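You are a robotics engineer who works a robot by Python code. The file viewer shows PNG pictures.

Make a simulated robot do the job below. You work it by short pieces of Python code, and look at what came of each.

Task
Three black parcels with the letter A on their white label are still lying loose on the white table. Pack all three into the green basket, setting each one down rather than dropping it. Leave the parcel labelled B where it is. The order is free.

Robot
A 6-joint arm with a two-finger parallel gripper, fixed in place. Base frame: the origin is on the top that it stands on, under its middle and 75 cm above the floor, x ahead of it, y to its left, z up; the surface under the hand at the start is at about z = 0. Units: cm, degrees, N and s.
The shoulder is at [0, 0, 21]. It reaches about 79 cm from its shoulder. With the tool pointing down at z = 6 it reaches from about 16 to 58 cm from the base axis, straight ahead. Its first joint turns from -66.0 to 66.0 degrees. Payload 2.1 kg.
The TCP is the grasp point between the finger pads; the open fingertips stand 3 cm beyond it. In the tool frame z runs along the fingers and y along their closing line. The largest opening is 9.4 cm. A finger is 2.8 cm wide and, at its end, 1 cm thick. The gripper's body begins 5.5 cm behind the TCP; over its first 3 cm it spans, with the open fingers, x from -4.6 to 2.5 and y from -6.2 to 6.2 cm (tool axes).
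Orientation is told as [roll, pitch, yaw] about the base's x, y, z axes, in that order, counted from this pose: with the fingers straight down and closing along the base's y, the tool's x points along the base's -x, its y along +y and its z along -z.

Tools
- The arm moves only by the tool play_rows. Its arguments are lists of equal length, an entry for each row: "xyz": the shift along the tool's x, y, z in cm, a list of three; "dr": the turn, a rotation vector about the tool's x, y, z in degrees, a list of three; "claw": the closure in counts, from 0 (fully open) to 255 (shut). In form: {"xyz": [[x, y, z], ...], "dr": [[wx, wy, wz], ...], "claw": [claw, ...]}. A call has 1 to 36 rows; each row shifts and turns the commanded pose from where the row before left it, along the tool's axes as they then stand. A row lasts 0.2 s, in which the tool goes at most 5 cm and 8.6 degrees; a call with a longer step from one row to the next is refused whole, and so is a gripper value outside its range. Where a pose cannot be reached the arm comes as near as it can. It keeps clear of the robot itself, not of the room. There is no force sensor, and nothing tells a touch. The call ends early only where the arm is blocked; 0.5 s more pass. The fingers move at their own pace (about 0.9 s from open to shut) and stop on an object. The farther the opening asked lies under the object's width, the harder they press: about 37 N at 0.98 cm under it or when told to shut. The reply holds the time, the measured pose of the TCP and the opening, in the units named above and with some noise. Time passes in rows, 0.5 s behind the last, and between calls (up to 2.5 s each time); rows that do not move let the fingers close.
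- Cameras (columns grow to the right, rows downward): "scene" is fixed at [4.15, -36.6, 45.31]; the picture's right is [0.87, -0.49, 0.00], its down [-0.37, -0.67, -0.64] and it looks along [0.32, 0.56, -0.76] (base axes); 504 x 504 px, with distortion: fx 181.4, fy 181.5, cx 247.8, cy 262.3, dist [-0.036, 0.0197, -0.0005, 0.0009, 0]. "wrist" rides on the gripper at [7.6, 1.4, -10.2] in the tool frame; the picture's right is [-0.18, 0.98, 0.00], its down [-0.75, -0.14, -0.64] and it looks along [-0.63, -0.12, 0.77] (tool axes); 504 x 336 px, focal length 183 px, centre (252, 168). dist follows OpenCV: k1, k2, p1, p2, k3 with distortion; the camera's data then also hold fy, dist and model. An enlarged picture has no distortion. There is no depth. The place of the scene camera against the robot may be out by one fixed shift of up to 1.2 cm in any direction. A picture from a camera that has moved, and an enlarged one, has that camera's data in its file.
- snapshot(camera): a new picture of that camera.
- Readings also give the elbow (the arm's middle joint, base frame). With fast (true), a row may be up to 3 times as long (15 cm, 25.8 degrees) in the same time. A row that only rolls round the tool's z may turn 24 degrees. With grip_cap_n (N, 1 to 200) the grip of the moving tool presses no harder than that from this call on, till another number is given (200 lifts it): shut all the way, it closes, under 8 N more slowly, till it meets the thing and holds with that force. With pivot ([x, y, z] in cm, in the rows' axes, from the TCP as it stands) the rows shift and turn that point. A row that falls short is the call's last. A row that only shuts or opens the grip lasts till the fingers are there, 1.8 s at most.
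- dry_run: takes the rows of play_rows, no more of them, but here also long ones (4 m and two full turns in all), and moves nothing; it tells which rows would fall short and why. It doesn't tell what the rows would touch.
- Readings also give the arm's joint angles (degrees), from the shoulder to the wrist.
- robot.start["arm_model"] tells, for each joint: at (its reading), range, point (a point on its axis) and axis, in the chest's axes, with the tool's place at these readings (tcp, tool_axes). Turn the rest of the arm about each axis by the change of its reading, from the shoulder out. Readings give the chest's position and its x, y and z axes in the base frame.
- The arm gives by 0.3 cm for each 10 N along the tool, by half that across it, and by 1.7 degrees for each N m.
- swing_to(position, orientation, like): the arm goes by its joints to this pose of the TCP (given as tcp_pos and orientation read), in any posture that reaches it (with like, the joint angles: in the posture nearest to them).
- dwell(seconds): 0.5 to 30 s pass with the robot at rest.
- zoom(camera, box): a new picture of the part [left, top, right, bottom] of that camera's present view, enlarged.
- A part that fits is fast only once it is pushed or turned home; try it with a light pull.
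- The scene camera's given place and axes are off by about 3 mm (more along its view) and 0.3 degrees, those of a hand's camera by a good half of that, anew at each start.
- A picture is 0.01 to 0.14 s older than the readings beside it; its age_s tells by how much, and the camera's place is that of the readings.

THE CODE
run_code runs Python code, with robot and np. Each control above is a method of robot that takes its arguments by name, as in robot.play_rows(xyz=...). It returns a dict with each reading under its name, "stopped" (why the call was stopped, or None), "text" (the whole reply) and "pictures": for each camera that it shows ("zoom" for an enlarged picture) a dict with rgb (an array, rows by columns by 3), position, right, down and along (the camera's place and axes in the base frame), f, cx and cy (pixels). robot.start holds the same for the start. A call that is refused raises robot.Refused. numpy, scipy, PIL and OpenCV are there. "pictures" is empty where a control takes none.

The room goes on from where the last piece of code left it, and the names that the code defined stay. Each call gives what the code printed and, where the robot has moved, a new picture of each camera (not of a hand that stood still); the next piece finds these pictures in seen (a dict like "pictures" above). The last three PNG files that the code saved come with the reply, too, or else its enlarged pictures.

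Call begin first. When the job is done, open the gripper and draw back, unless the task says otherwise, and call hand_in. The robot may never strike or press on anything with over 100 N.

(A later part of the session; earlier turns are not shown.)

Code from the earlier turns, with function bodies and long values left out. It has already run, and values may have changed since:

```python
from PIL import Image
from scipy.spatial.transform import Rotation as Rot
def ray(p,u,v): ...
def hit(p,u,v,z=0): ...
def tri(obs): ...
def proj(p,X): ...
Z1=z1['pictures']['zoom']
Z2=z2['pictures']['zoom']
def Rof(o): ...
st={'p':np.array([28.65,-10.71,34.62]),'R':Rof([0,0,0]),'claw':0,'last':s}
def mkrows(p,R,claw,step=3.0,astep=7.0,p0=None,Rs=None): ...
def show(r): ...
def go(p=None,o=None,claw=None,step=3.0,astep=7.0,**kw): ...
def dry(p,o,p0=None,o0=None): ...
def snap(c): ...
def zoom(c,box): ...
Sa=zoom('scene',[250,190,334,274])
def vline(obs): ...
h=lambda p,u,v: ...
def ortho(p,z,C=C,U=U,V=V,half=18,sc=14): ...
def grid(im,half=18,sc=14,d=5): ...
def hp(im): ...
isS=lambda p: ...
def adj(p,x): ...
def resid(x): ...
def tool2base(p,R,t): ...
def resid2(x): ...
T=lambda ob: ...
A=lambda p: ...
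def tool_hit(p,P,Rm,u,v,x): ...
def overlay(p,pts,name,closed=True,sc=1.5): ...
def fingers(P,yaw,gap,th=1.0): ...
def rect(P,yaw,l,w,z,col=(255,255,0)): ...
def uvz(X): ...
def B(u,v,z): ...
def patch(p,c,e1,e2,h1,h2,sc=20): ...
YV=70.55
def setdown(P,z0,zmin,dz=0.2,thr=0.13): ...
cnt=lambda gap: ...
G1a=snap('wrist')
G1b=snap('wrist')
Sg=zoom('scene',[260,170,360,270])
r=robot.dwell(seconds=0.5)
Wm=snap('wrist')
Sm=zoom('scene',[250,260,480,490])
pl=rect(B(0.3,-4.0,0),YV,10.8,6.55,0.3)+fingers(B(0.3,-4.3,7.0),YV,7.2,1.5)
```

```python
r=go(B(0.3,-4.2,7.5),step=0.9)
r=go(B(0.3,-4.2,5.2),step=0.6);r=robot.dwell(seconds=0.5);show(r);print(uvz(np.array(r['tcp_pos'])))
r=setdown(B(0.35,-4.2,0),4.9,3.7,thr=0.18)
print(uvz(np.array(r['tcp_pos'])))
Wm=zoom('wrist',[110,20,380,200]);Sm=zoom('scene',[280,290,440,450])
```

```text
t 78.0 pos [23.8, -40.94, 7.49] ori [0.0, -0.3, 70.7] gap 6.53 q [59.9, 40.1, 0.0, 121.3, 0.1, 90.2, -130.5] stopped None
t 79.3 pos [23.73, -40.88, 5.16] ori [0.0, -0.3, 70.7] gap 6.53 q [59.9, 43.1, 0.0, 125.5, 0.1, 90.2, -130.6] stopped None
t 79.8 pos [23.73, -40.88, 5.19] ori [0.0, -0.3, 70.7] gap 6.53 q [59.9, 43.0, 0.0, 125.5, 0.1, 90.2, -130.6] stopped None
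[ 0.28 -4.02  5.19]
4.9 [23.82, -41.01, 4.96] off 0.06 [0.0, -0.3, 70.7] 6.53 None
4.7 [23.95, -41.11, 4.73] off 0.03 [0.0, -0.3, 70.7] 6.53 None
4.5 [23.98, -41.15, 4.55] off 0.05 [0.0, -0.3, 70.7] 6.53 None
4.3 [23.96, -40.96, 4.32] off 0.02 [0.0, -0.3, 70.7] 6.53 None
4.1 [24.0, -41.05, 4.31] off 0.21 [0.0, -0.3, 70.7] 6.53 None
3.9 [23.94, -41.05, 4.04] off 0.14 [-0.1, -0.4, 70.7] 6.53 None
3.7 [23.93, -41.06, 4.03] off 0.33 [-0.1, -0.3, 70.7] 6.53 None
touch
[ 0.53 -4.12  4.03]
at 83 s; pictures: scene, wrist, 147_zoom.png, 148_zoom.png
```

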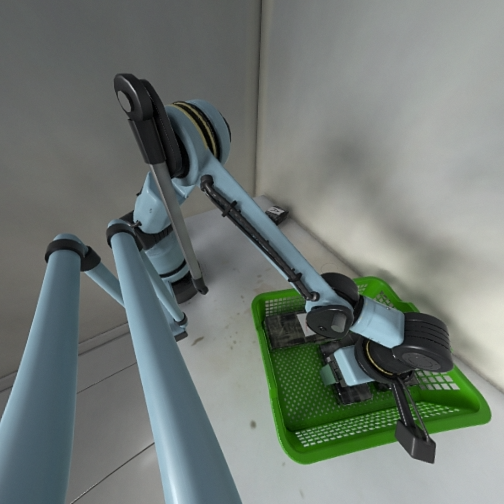

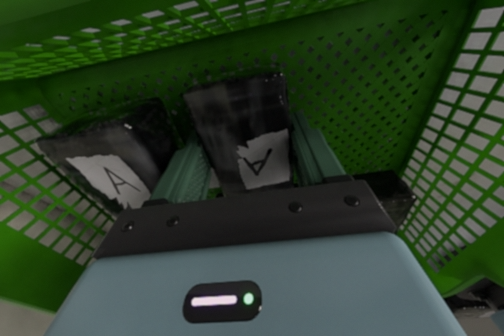

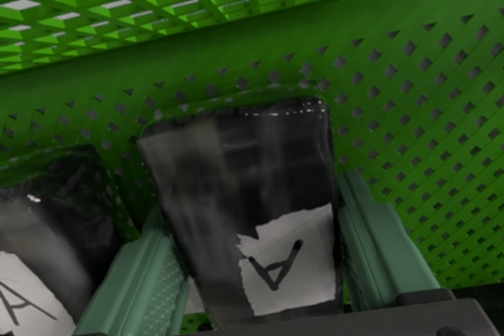

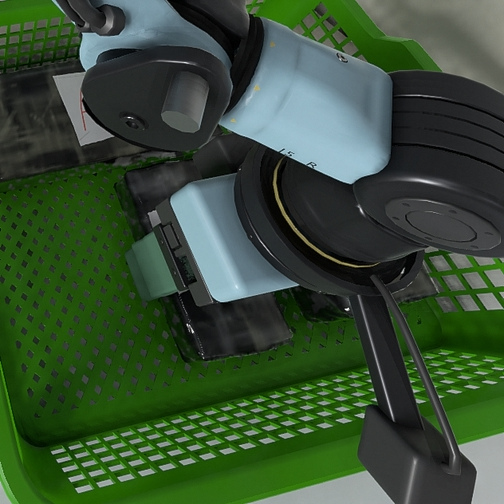

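```python
P=st['p'].copy()
r=go([P[0],P[1],3.92]);r=go(claw=cnt(7.25));show(robot.dwell(seconds=0.6))
Wn=snap('wrist')
r=go([P[0],P[1],9.0],step=0.8)
r=go([P[0],P[1],19],step=2);show(robot.dwell(seconds=0.5))
Wo=zoom('wrist',[110,0,410,200])
Image.fromarray(Wn['rgb']).save('a.png');Image.fromarray(Wo['rgb']).save('b.png')
Image.fromarray(np.hstack([grid(ortho(A(Wo),3.0)),grid(ortho(A(Wo),0.35))])).save('c.png')
```

```text
t 83.9 pos [23.93, -41.07, 4.05] ori [-0.1, -0.3, 70.7] gap 6.53 q [59.8, 44.9, 0.0, 127.0, 0.2, 90.2, -130.5] stopped None
t 85.0 pos [23.91, -41.03, 3.9] ori [-0.1, 0.1, 70.7] gap 7.48 q [59.8, 45.0, 0.0, 127.4, -0.1, 90.0, -130.4] stopped None
t 85.6 pos [23.9, -41.03, 3.9] ori [-0.1, 0.1, 70.6] gap 7.77 q [59.8, 45.0, 0.0, 127.4, -0.1, 90.0, -130.4] stopped None
t 87.6 pos [23.75, -40.96, 9.16] ori [-0.1, 0.1, 70.6] gap 7.25 q [59.9, 38.0, 0.0, 118.6, -0.1, 90.0, -130.5] stopped None
t 89.1 pos [23.89, -40.87, 19.16] ori [-0.1, 0.1, 70.6] gap 7.25 q [59.7, 30.5, 0.0, 98.6, -0.1, 90.0, -130.4] stopped None
t 89.6 pos [23.89, -40.87, 19.18] ori [-0.1, 0.1, 70.6] gap 7.25 q [59.7, 30.4, 0.0, 98.6, -0.1, 90.0, -130.4] stopped None
at 90 s; pictures: scene, wrist, a.png, b.png, c.png
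```

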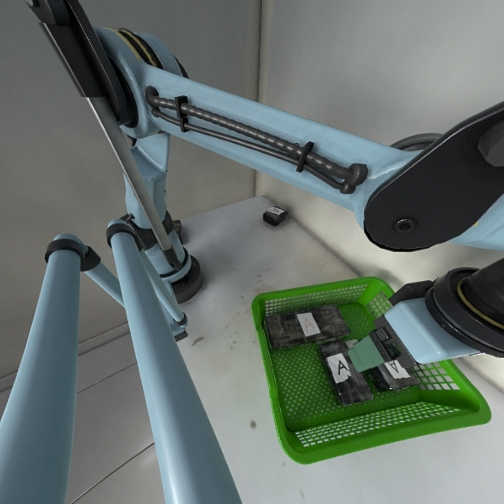

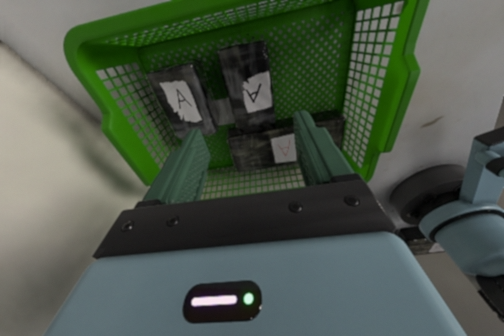

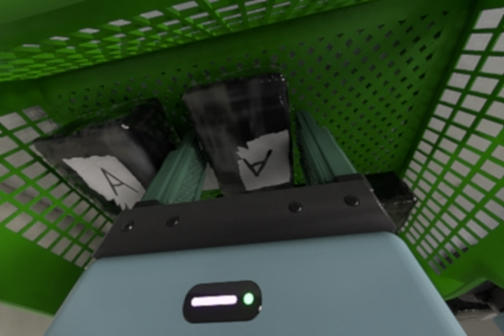

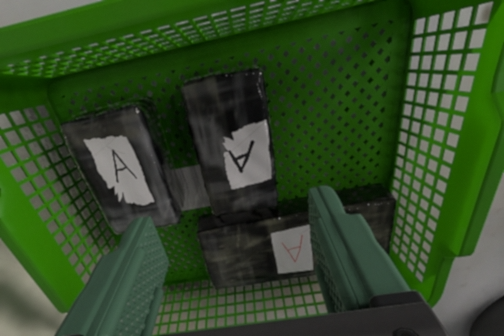

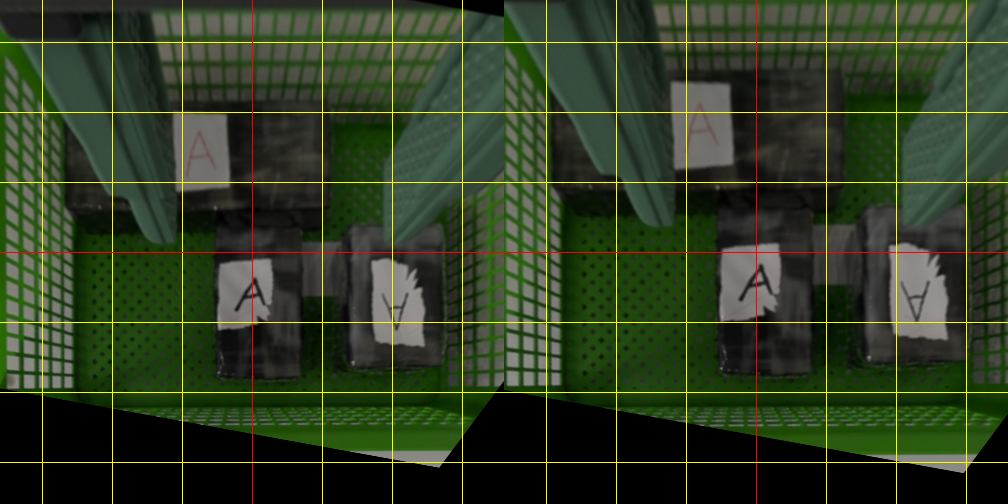

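```python
TH=16
def RL(yaw,th=TH): return Rof([0,0,yaw])@Rot.from_euler('y',-th,degrees=True).as_matrix()
def chain(way):
    p0,Rs=st['p'],st['R'];X=[];D=[]
    for p,Rm in way:
        x,d,_=mkrows(np.array(p,float),Rm,0,12,25,p0,Rs);X+=x;D+=d;p0,Rs=np.array(p,float),Rm
    return robot.dry_run(xyz=X,dr=D,claw=[0]*len(X))['text'],len(X)
r=go([32,-22,21],[0,0,45],claw=0)
r=go([40,9.5,16],[0,0,17.6]);show(robot.dwell(seconds=0.5))
Wp=zoom('wrist',[150,30,360,170])
r=go([43.1,10.8,12],[0,0,17.6],step=1.5);show(robot.dwell(seconds=0.5))
Wq=zoom('wrist',[150,30,360,170])
print(chain([([42.6,10.6,4.2],RL(17.6)),([38,8,20],RL(17.6)),([33,-8,20],RL(-60)),([30,-24,20],RL(-140)),(B(-7.5,-3.6,19),RL(-199.45)),(B(-7.5,-3.6,4.3),RL(-199.45))]))
U2=np.array([np.cos(np.radians(17.6)),np.sin(np.radians(17.6)),0]);V2=np.array([-U2[1],U2[0],0]);C2=np.array([43.13,10.8,0])
o=[grid(ortho(A(p),z,C=C2,U=U2,V=V2,half=7,sc=24),7,24,2) for p,z in[(Wp,2.2),(Wq,2.2),(Sa,2.2),(Wp,3.6),(Wq,3.6),(Sa,3.6)]]
Image.fromarray((255*(np.vstack([np.hstack(o[:3]),np.hstack(o[3:])])/255.)**0.7).astype(np.uint8)).save('a.png')
Image.fromarray(Wq['rgb']).save('b.png')
```

```text
t 91.5 pos [32.23, -21.76, 20.89] ori [-0.2, 0.4, 45.0] gap 9.38 q [33.8, 10.0, 0.0, 101.6, -0.2, 89.9, -78.9] stopped None
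t 94.1 pos [40.3, 9.38, 16.15] ori [-0.2, -0.2, 17.8] gap 9.38 q [-13.2, 18.8, 0.0, 110.8, -0.2, 89.8, -4.6] stopped None
t 94.6 pos [40.3, 9.33, 16.16] ori [-0.1, -0.2, 17.8] gap 9.38 q [-13.1, 18.7, 0.0, 110.8, -0.1, 89.8, -4.7] stopped None
t 95.8 pos [43.43, 10.98, 12.16] ori [-0.1, -0.2, 17.8] gap 9.38 q [-14.2, 29.4, 0.0, 116.3, -0.1, 89.8, -3.7] stopped None
t 96.3 pos [43.42, 10.98, 12.19] ori [-0.1, -0.2, 17.9] gap 9.38 q [-14.2, 29.3, 0.0, 116.3, -0.1, 89.8, -3.7] stopped None
('every row is in reach', 16)
at 96 s; pictures: scene, wrist, a.png, b.png
```

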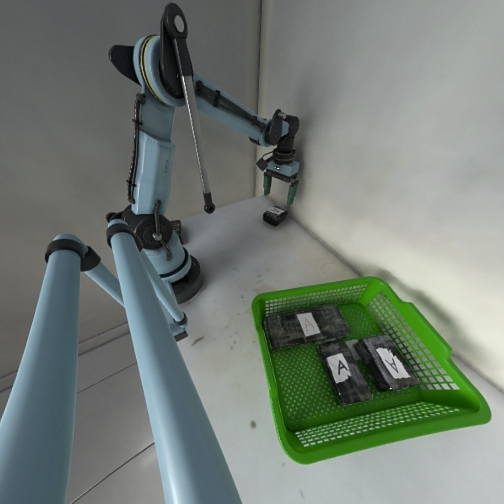

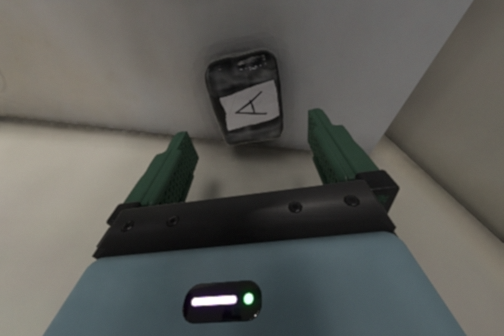

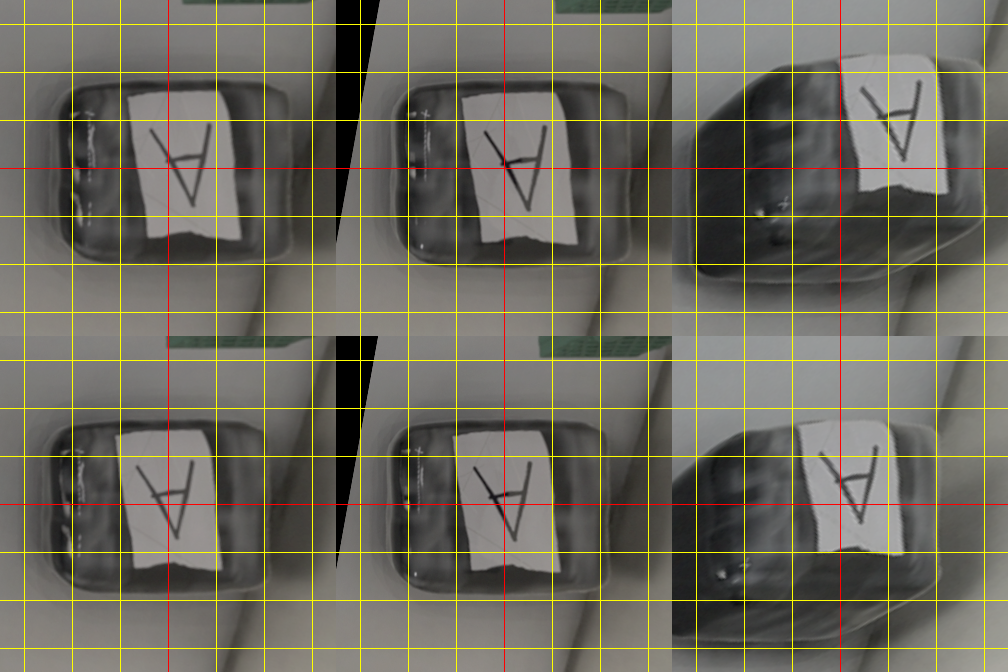

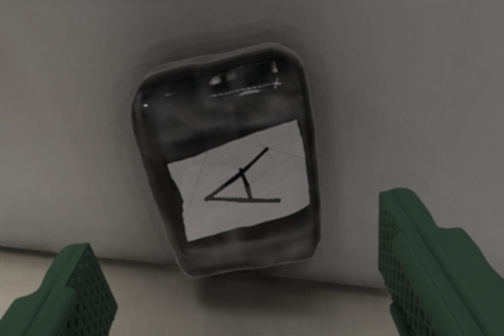

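```python
r=go([42.5,10.4,11],RL(17.6),step=1.5,astep=4);r=robot.dwell(seconds=0.5);show(r)
e=np.array(r['tcp_pos'])-st['p'];print(e)
r=go([42.45,10.42,8.3],step=0.9);r=robot.dwell(seconds=0.5);show(r)
Wl=zoom('wrist',[130,40,400,220]);Sg=zoom('scene',[235,165,325,255])
```

```text
t 97.6 pos [42.85, 10.45, 11.18] ori [0.1, -16.1, 17.7] gap 9.38 q [-13.1, 19.4, 0.0, 125.6, 1.4, 73.9, -4.8] stopped None
t 98.1 pos [42.86, 10.43, 11.17] ori [0.1, -16.0, 17.7] gap 9.38 q [-13.1, 19.4, 0.0, 125.6, 1.4, 74.0, -4.8] stopped None
[0.36 0.03 0.17]
t 99.3 pos [42.68, 10.41, 8.54] ori [0.1, -16.0, 17.7] gap 9.38 q [-13.2, 23.1, 0.0, 131.7, 1.4, 73.9, -4.7] stopped None
t 99.8 pos [42.66, 10.42, 8.56] ori [0.1, -16.0, 17.7] gap 9.38 q [-13.2, 23.0, 0.0, 131.7, 1.4, 74.0, -4.7] stopped None
at 100 s; pictures: scene, wrist, 172_zoom.png, 173_zoom.png
```

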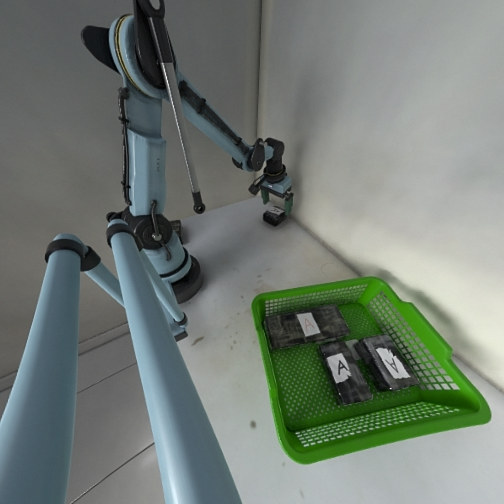

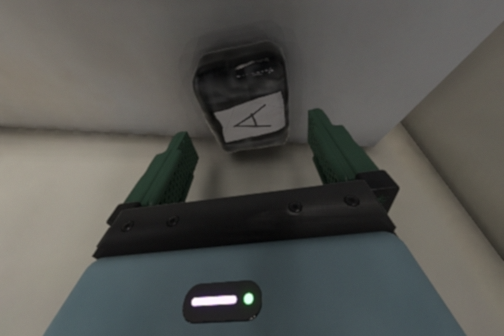

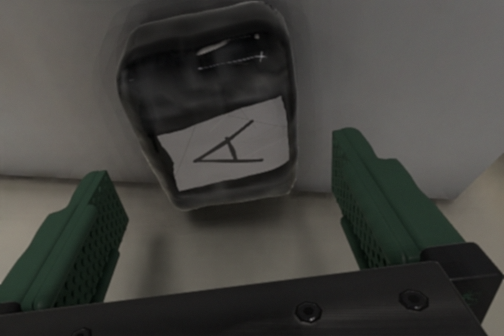

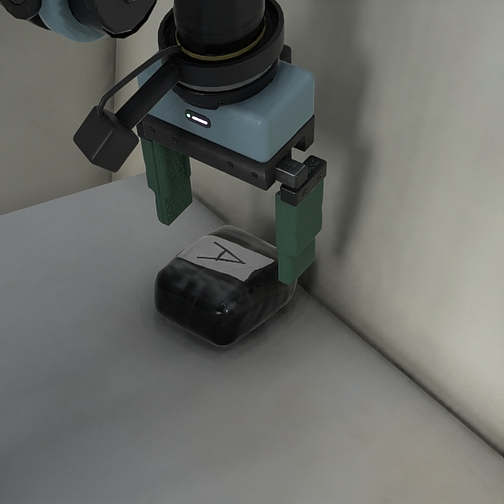

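```python
r=go([42.45,10.42,4.15],step=0.7);r=robot.dwell(seconds=0.5);show(r)
Wl=zoom('wrist',[130,40,400,220]);Sg=zoom('scene',[235,165,325,255])
```

```text
t 101.4 pos [42.6, 10.3, 4.38] ori [0.1, -16.0, 17.7] gap 9.38 q [-13.1, 30.3, 0.0, 140.9, 1.4, 73.9, -4.8] stopped None
t 101.9 pos [42.6, 10.28, 4.4] ori [0.1, -16.0, 17.7] gap 9.38 q [-13.1, 30.2, 0.0, 140.9, 1.4, 74.0, -4.8] stopped None
at 102 s; pictures: scene, wrist, 177_zoom.png, 178_zoom.png
```

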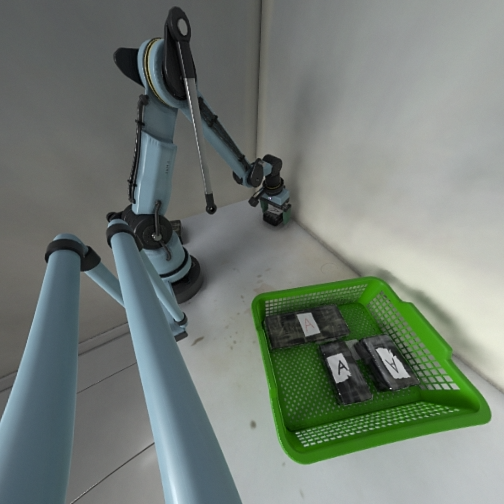

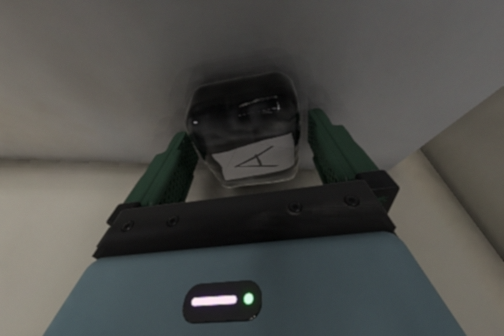

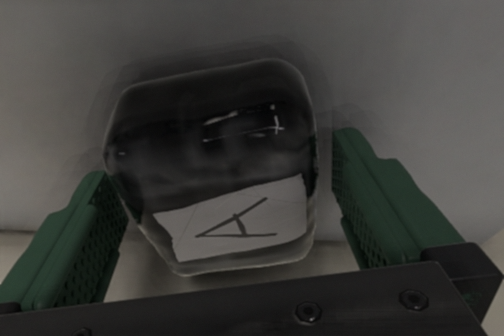

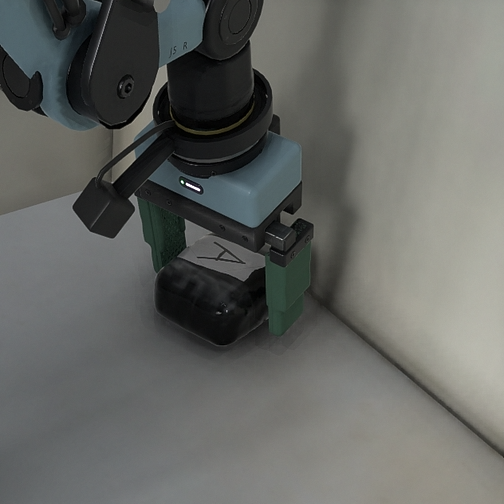

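```python
r=go([42.45,10.42,3.9])
r=go(claw=255,grip_cap_n=20);r=robot.dwell(seconds=0.7);show(r);g2=r
G2a=snap('wrist')
r=go([42.0,10.3,8.5],step=1.0);show(robot.dwell(seconds=0.5))
G2b=snap('wrist')
Sg=zoom('scene',[235,160,325,250])
Image.fromarray(np.hstack([G2a['rgb'],G2b['rgb']])).save('a.png');Image.fromarray(Sg['rgb']).save('b.png')
```

```text
t 102.6 pos [42.46, 10.5, 4.04] ori [0.1, -16.0, 17.7] gap 9.38 q [-13.3, 30.9, 0.0, 141.6, 1.4, 74.0, -4.6] stopped None
t 104.1 pos [42.46, 10.5, 4.04] ori [0.1, -16.0, 17.7] gap 7.91 q [-13.4, 30.9, 0.0, 141.7, 1.3, 74.0, -4.5] stopped None
t 104.8 pos [42.46, 10.5, 4.04] ori [0.1, -16.0, 17.7] gap 7.91 q [-13.4, 30.9, 0.0, 141.7, 1.3, 74.0, -4.5] stopped None
t 106.2 pos [42.07, 10.39, 8.68] ori [0.1, -16.0, 17.7] gap 7.91 q [-13.2, 21.8, 0.0, 131.8, 1.4, 74.0, -4.7] stopped None
t 106.7 pos [42.06, 10.39, 8.65] ori [0.1, -16.0, 17.7] gap 7.91 q [-13.2, 21.8, 0.0, 131.8, 1.3, 74.0, -4.7] stopped None
at 107 s; pictures: scene, wrist, a.png, b.png
```

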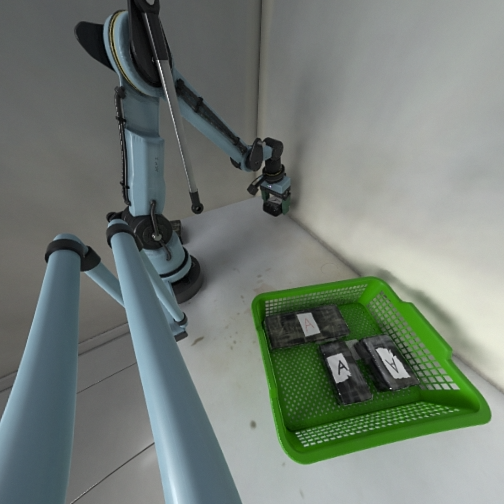

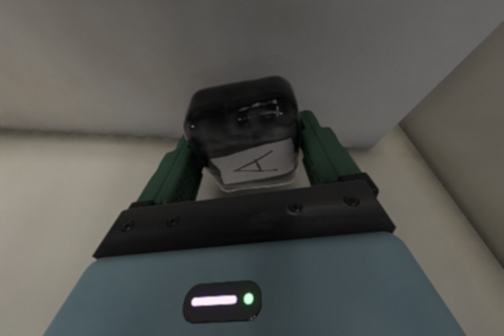

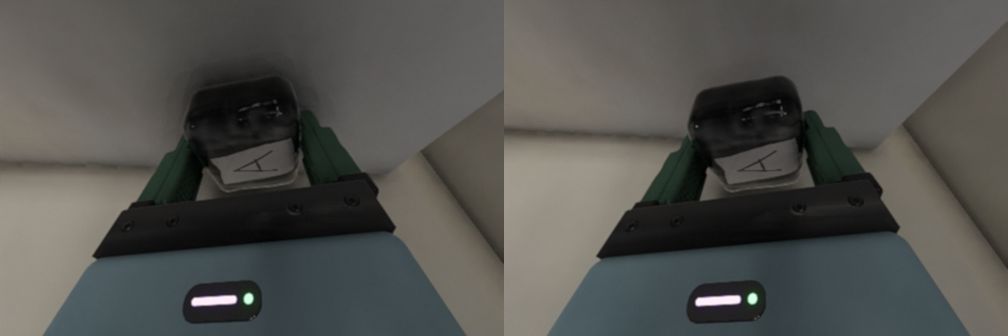

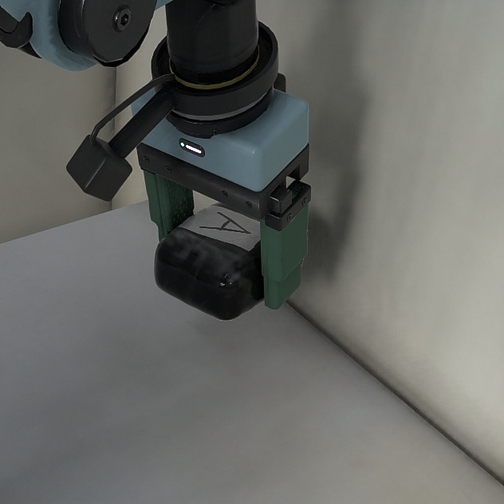

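```python
r=go([36,6,21],step=2.5)
r=go([32,-6,21],RL(-60),step=2.5,astep=6)
r=go([29,-20,21],RL(-140),step=2.5,astep=6)
r=go([25,-30,21],RL(-199.45),step=2.5,astep=6)
print(chain([(B(-7.4,-4,18),RL(-199.45)),(B(-7.4,-4,4.2),RL(-199.45))]))
r=go(B(-7.4,-4,18),step=1.5)
r=go(B(-7.4,-4,14.5),step=1.2);r=robot.dwell(seconds=0.5);show(r);print(uvz(np.array(r['tcp_pos'])))
Wm=snap('wrist');Sm=zoom('scene',[230,260,450,480])
pl=rect(B(-8.05,-4.0,0),-19.45,9.5,7.9,0.35)
overlay(Wm,pl,'a.png',sc=2);overlay(Sm,pl,'b.png')
```

```text
t 108.5 pos [36.11, 5.96, 21.19] ori [0.1, -16.0, 17.7] gap 7.91 q [-8.1, -7.0, 0.0, 103.3, 2.8, 74.2, -10.0] stopped None
t 111.5 pos [32.06, -6.0, 21.03] ori [0.2, -16.2, -60.3] gap 7.91 q [2.6, -11.7, 0.0, 102.9, -13.7, 81.3, 58.7] stopped None
t 114.8 pos [29.29, -20.03, 21.25] ori [-0.2, -16.2, -139.8] gap 7.91 q [26.3, 6.7, 0.0, 103.3, -14.8, 96.5, 112.7] stopped None
t 117.2 pos [25.23, -29.83, 21.26] ori [-0.1, -16.2, 160.6] gap 7.91 q [46.3, 21.6, 0.0, 99.7, -7.4, 104.5, 152.1] stopped None
('every row is in reach', 4)
t 119.4 pos [16.57, -38.36, 18.29] ori [-0.1, -16.2, 160.8] gap 7.91 q [61.6, 27.4, 0.0, 104.1, -11.0, 102.0, 136.5] stopped None
t 120.4 pos [16.61, -38.41, 14.77] ori [-0.1, -16.2, 160.8] gap 7.91 q [61.6, 29.9, 0.0, 111.5, -11.0, 102.0, 136.5] stopped None
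t 120.9 pos [16.61, -38.41, 14.8] ori [-0.1, -16.2, 160.8] gap 7.91 q [61.6, 29.9, 0.0, 111.4, -11.0, 102.0, 136.5] stopped None
[-7.25 -4.06 14.8 ]
at 121 s; pictures: scene, wrist, a.png, b.png
```

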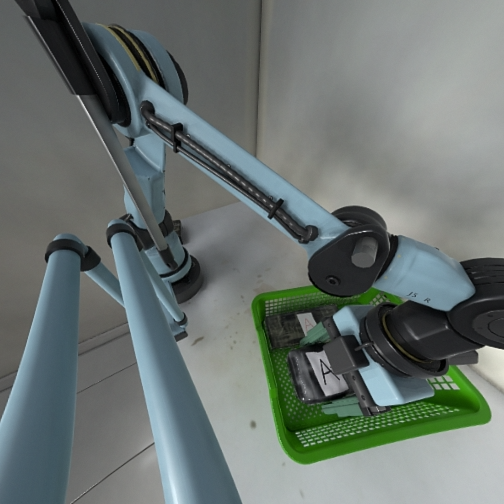

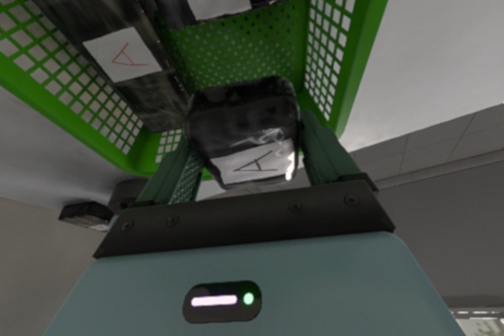

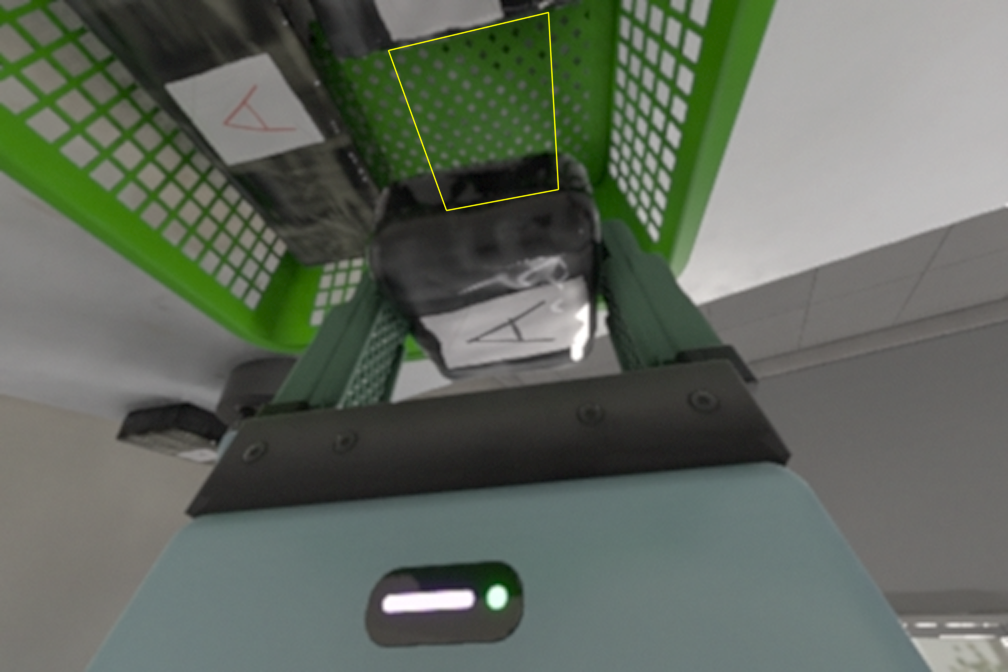

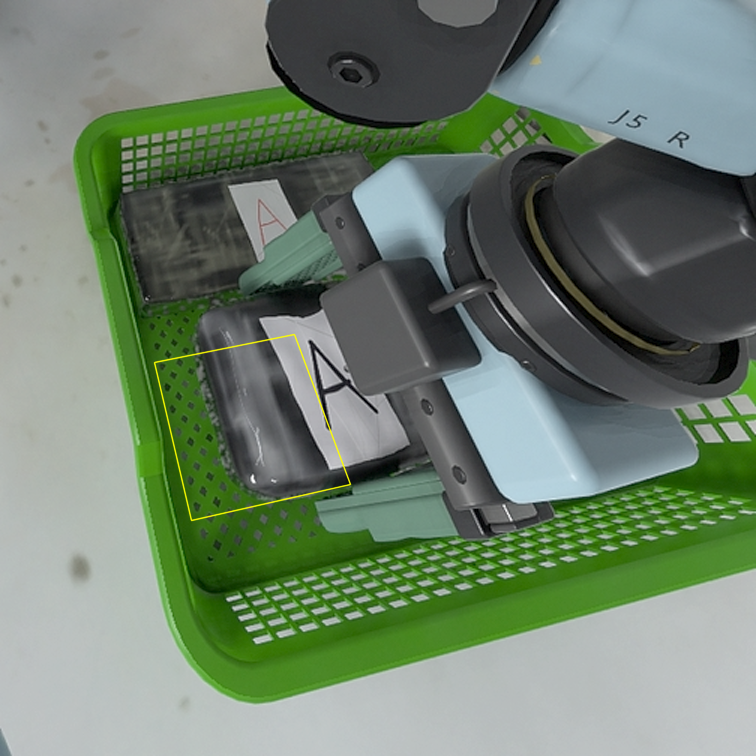

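```python
r=go(B(-7.5,-3.9,8.0),step=0.9);r=robot.dwell(seconds=0.5);show(r);print(uvz(np.array(r['tcp_pos'])))
Wm=zoom('wrist',[100,0,400,200]);Sm=zoom('scene',[250,300,390,440])
```

```text
t 122.9 pos [16.39, -38.12, 8.58] ori [-0.1, -16.2, 160.8] gap 7.91 q [61.7, 36.1, 0.0, 123.7, -11.1, 102.0, 136.4] stopped None
t 123.4 pos [16.39, -38.12, 8.54] ori [-0.1, -16.2, 160.8] gap 7.91 q [61.7, 36.1, 0.0, 123.8, -11.0, 102.0, 136.4] stopped None
[-7.56 -3.86  8.54]
at 123 s; pictures: scene, wrist, 202_zoom.png, 203_zoom.png
```

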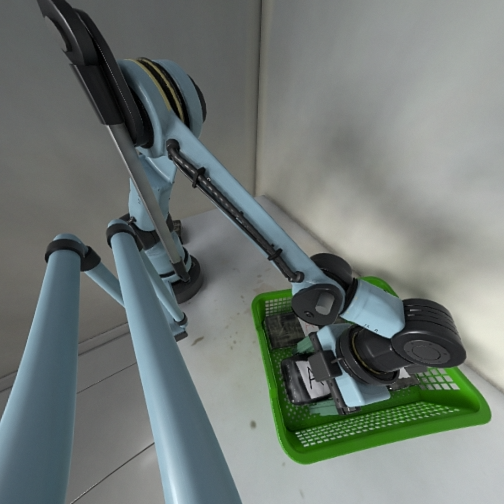

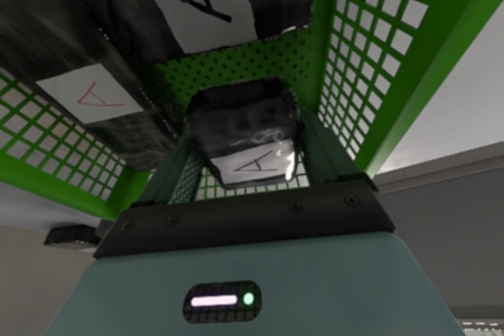

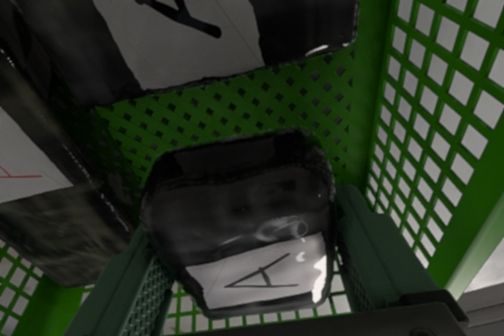

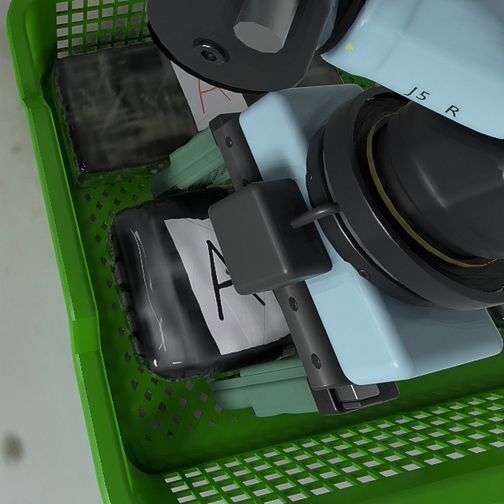

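```python
r=setdown(B(-7.5,-3.9,0),7.6,5.1,dz=0.4,thr=0.35)
print(uvz(np.array(r['tcp_pos'])))
Wm=zoom('wrist',[100,0,400,200]);Sm=zoom('scene',[250,300,390,440])
```

```text
7.6 [16.32, -38.09, 8.03] off 0.43 [-0.1, -16.2, 160.8] 7.91 None
7.2 [16.28, -38.22, 7.64] off 0.44 [-0.1, -16.2, 160.8] 7.91 None
6.8 [16.54, -38.27, 7.15] off 0.35 [-0.1, -16.2, 160.8] 7.91 None
6.4 [16.54, -38.2, 6.73] off 0.33 [-0.1, -16.2, 160.8] 7.91 None
6.0 [16.53, -38.16, 6.35] off 0.35 [-0.1, -16.2, 160.8] 7.91 None
5.6 [16.52, -38.08, 5.83] off 0.23 [-0.1, -16.2, 160.8] 7.91 None
5.2 [16.52, -38.29, 5.47] off 0.27 [-0.1, -16.2, 160.8] 7.91 None
[-7.38 -3.97  5.47]
at 127 s; pictures: scene, wrist, 212_zoom.png, 213_zoom.png
```

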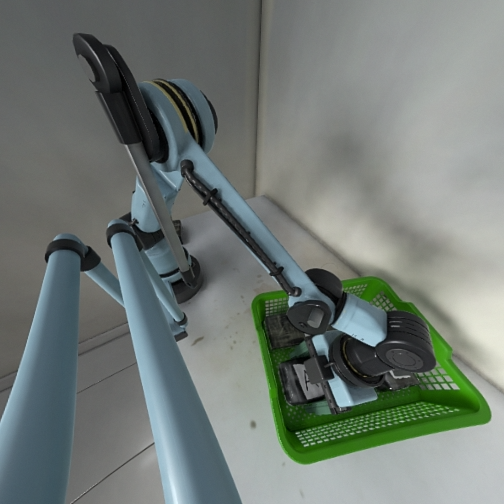

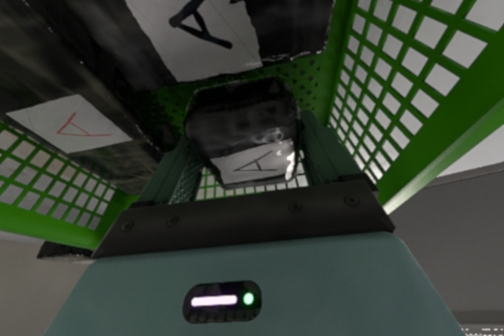

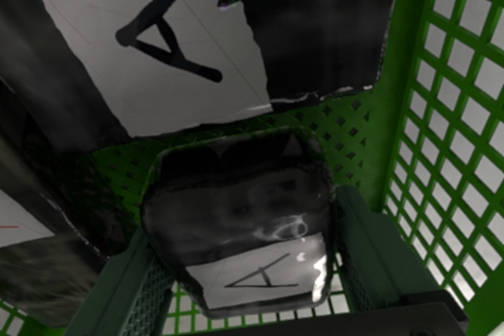

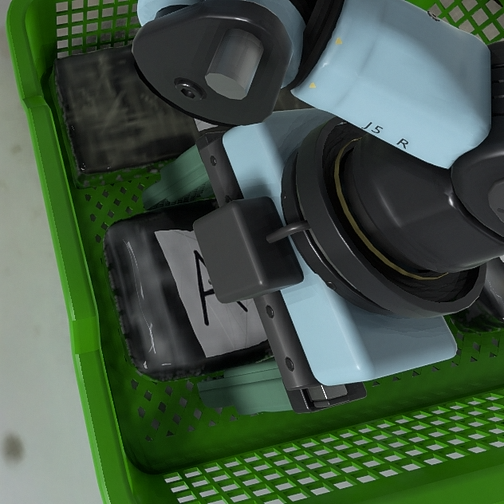

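```python
r=setdown(B(-7.5,-3.9,0),4.9,3.7,dz=0.2,thr=0.22)
print(uvz(np.array(r['tcp_pos'])))
Sm=zoom('scene',[250,300,390,440])
```

```text
4.9 [16.54, -38.31, 5.2] off 0.3 [-0.1, -16.2, 160.8] 7.91 None
4.7 [16.45, -38.24, 5.0] off 0.3 [-0.1, -16.2, 160.8] 7.91 None
4.5 [16.57, -38.29, 4.85] off 0.35 [-0.1, -16.2, 160.8] 7.91 None
4.3 [16.57, -38.29, 4.67] off 0.37 [-0.1, -16.2, 160.8] 7.91 None
4.1 [16.44, -38.15, 4.49] off 0.39 [-0.1, -16.2, 160.8] 7.91 None
3.9 [16.37, -38.17, 4.37] off 0.47 [0.0, -16.2, 160.8] 7.91 None
3.7 [16.38, -38.14, 4.36] off 0.66 [0.0, -16.3, 160.6] 7.91 None
touch
[-7.56 -3.88  4.36]
at 131 s; pictures: scene, wrist, 222_zoom.png
```

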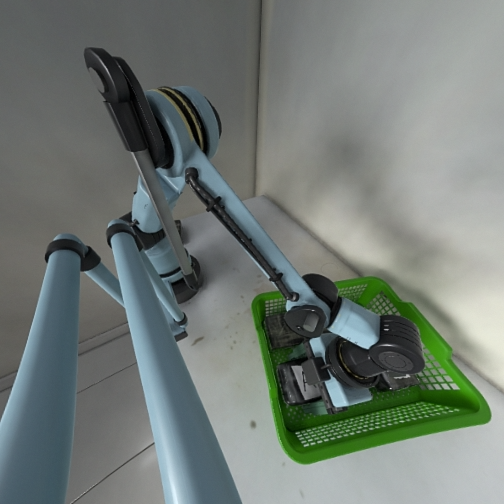

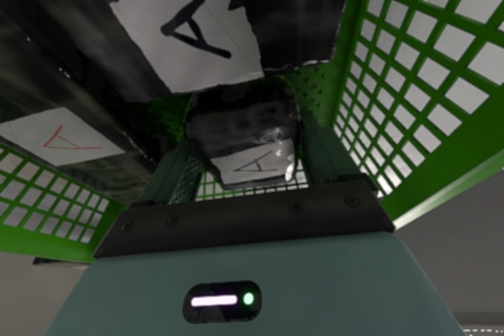

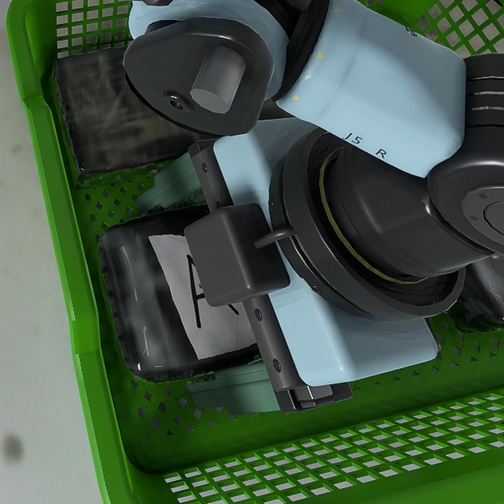

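```python
P=st['p'].copy()
r=go([P[0],P[1],3.92]);r=go(claw=cnt(9.1));show(robot.dwell(seconds=0.8))
Wn=snap('wrist')
r=go([P[0],P[1],10.0],step=0.8)
r=go([P[0],P[1],20],step=2)
r=go(B(-1,-1,24),RL(-199.45,0),claw=0,step=2,astep=5);show(robot.dwell(seconds=0.5))
Wo=zoom('wrist',[90,0,420,220])
Image.fromarray(Wn['rgb']).save('a.png');Image.fromarray(Wo['rgb']).save('b.png')
```

```text
t 131.6 pos [16.39, -38.12, 4.37] ori [0.1, -16.3, 160.8] gap 7.91 q [61.6, 41.7, 0.0, 131.4, -11.1, 101.9, 136.5] stopped None
t 132.4 pos [16.47, -38.03, 4.2] ori [0.2, -16.3, 160.8] gap 9.13 q [61.4, 41.8, 0.0, 131.6, -11.1, 101.9, 136.7] stopped None
t 133.2 pos [16.47, -38.03, 4.21] ori [0.2, -16.3, 160.8] gap 9.13 q [61.4, 41.8, 0.0, 131.6, -11.1, 101.9, 136.7] stopped None
t 135.2 pos [16.5, -38.08, 10.37] ori [0.2, -16.3, 160.8] gap 9.13 q [61.6, 33.6, 0.0, 120.5, -11.1, 101.9, 136.6] stopped None
t 136.7 pos [16.56, -38.06, 20.39] ori [0.2, -16.3, 160.8] gap 9.13 q [61.5, 25.6, 0.0, 99.9, -11.1, 101.9, 136.7] stopped None
t 138.2 pos [23.61, -37.8, 24.3] ori [0.1, -0.3, 160.7] gap 9.41 q [57.9, 22.5, 0.0, 90.7, -0.2, 90.3, 141.4] stopped None
t 138.7 pos [23.61, -37.82, 24.3] ori [0.0, -0.3, 160.7] gap 9.41 q [57.9, 22.5, 0.0, 90.6, -0.2, 90.3, 141.4] stopped None
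at 139 s; pictures: scene, wrist, a.png, b.png
```

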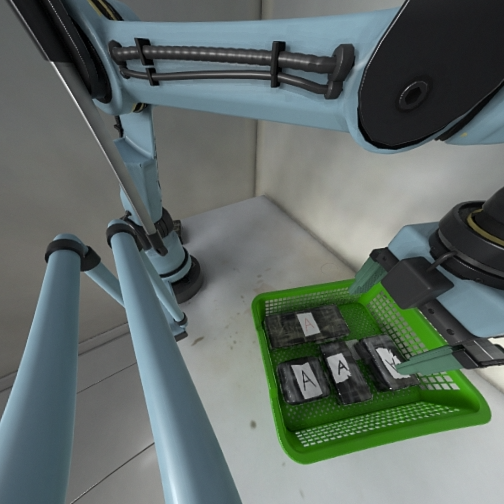

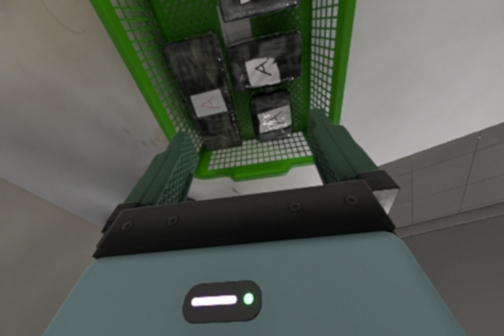

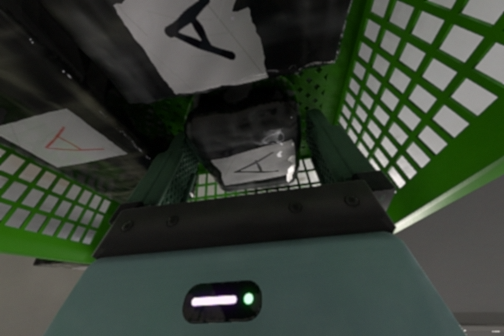

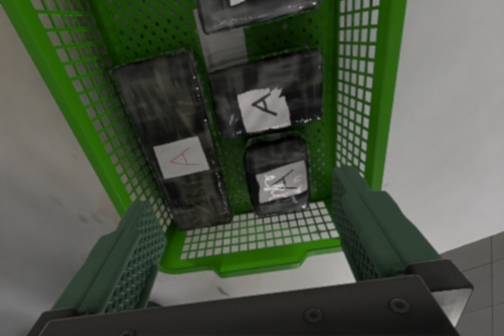

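```python
r=go([28,-22,29],[0,0,-130],astep=8)
r=go([28.6,-10.7,34.5],[0,0,0],astep=8);show(robot.dwell(seconds=1.5))
E2=zoom('scene',[240,260,504,480]);E1=zoom('scene',[150,170,340,280])
Image.fromarray(np.hstack([Z2['rgb'],E2['rgb']])).save('a.png')
Image.fromarray(np.hstack([Z1['rgb'],E1['rgb']])).save('b.png')
```

```text
t 141.0 pos [27.93, -21.87, 29.25] ori [0.1, -0.1, -130.0] gap 9.41 q [37.8, 1.5, 0.0, 83.3, 0.0, 89.8, 92.2] stopped None
t 144.8 pos [28.46, -10.79, 34.83] ori [-0.3, -0.1, 0.2] gap 9.41 q [20.5, -7.0, 0.0, 70.0, -0.2, 89.9, -20.9] stopped None
t 146.3 pos [28.49, -10.8, 34.84] ori [-0.3, 0.0, 0.1] gap 9.41 q [20.5, -6.9, 0.0, 70.0, -0.1, 89.9, -20.7] stopped None
at 146 s; pictures: scene, wrist, a.png, b.png
```

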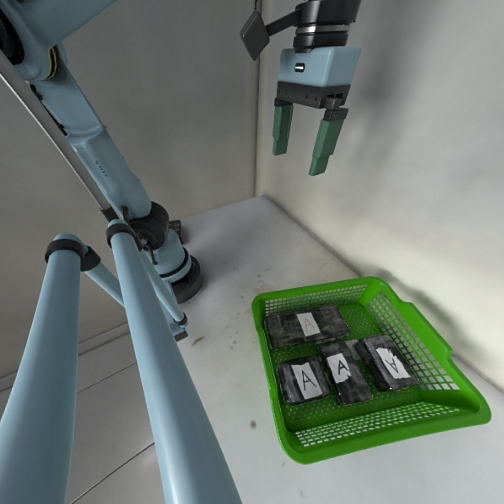

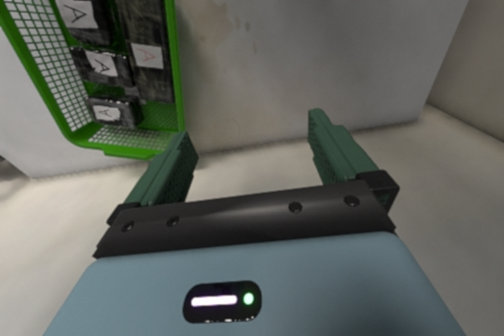

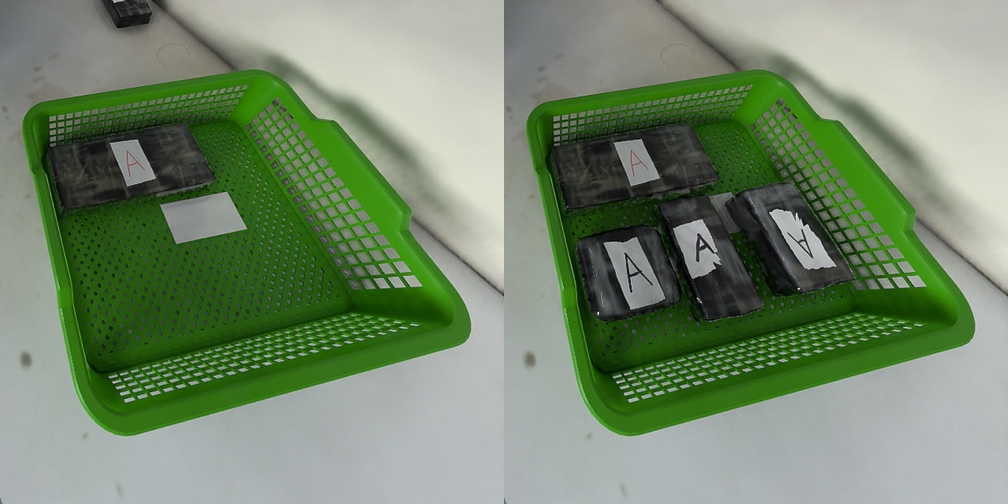

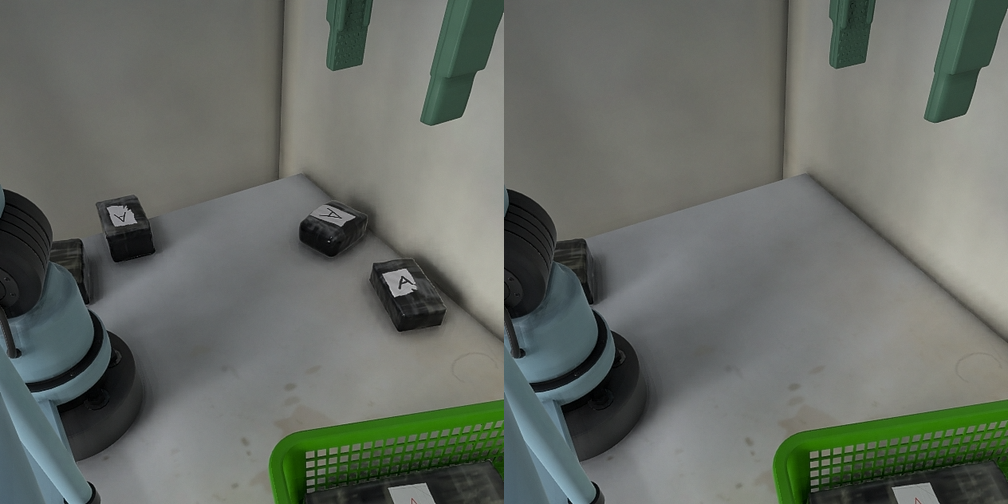

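Request:
hand_in()

```text
Handed in.
```

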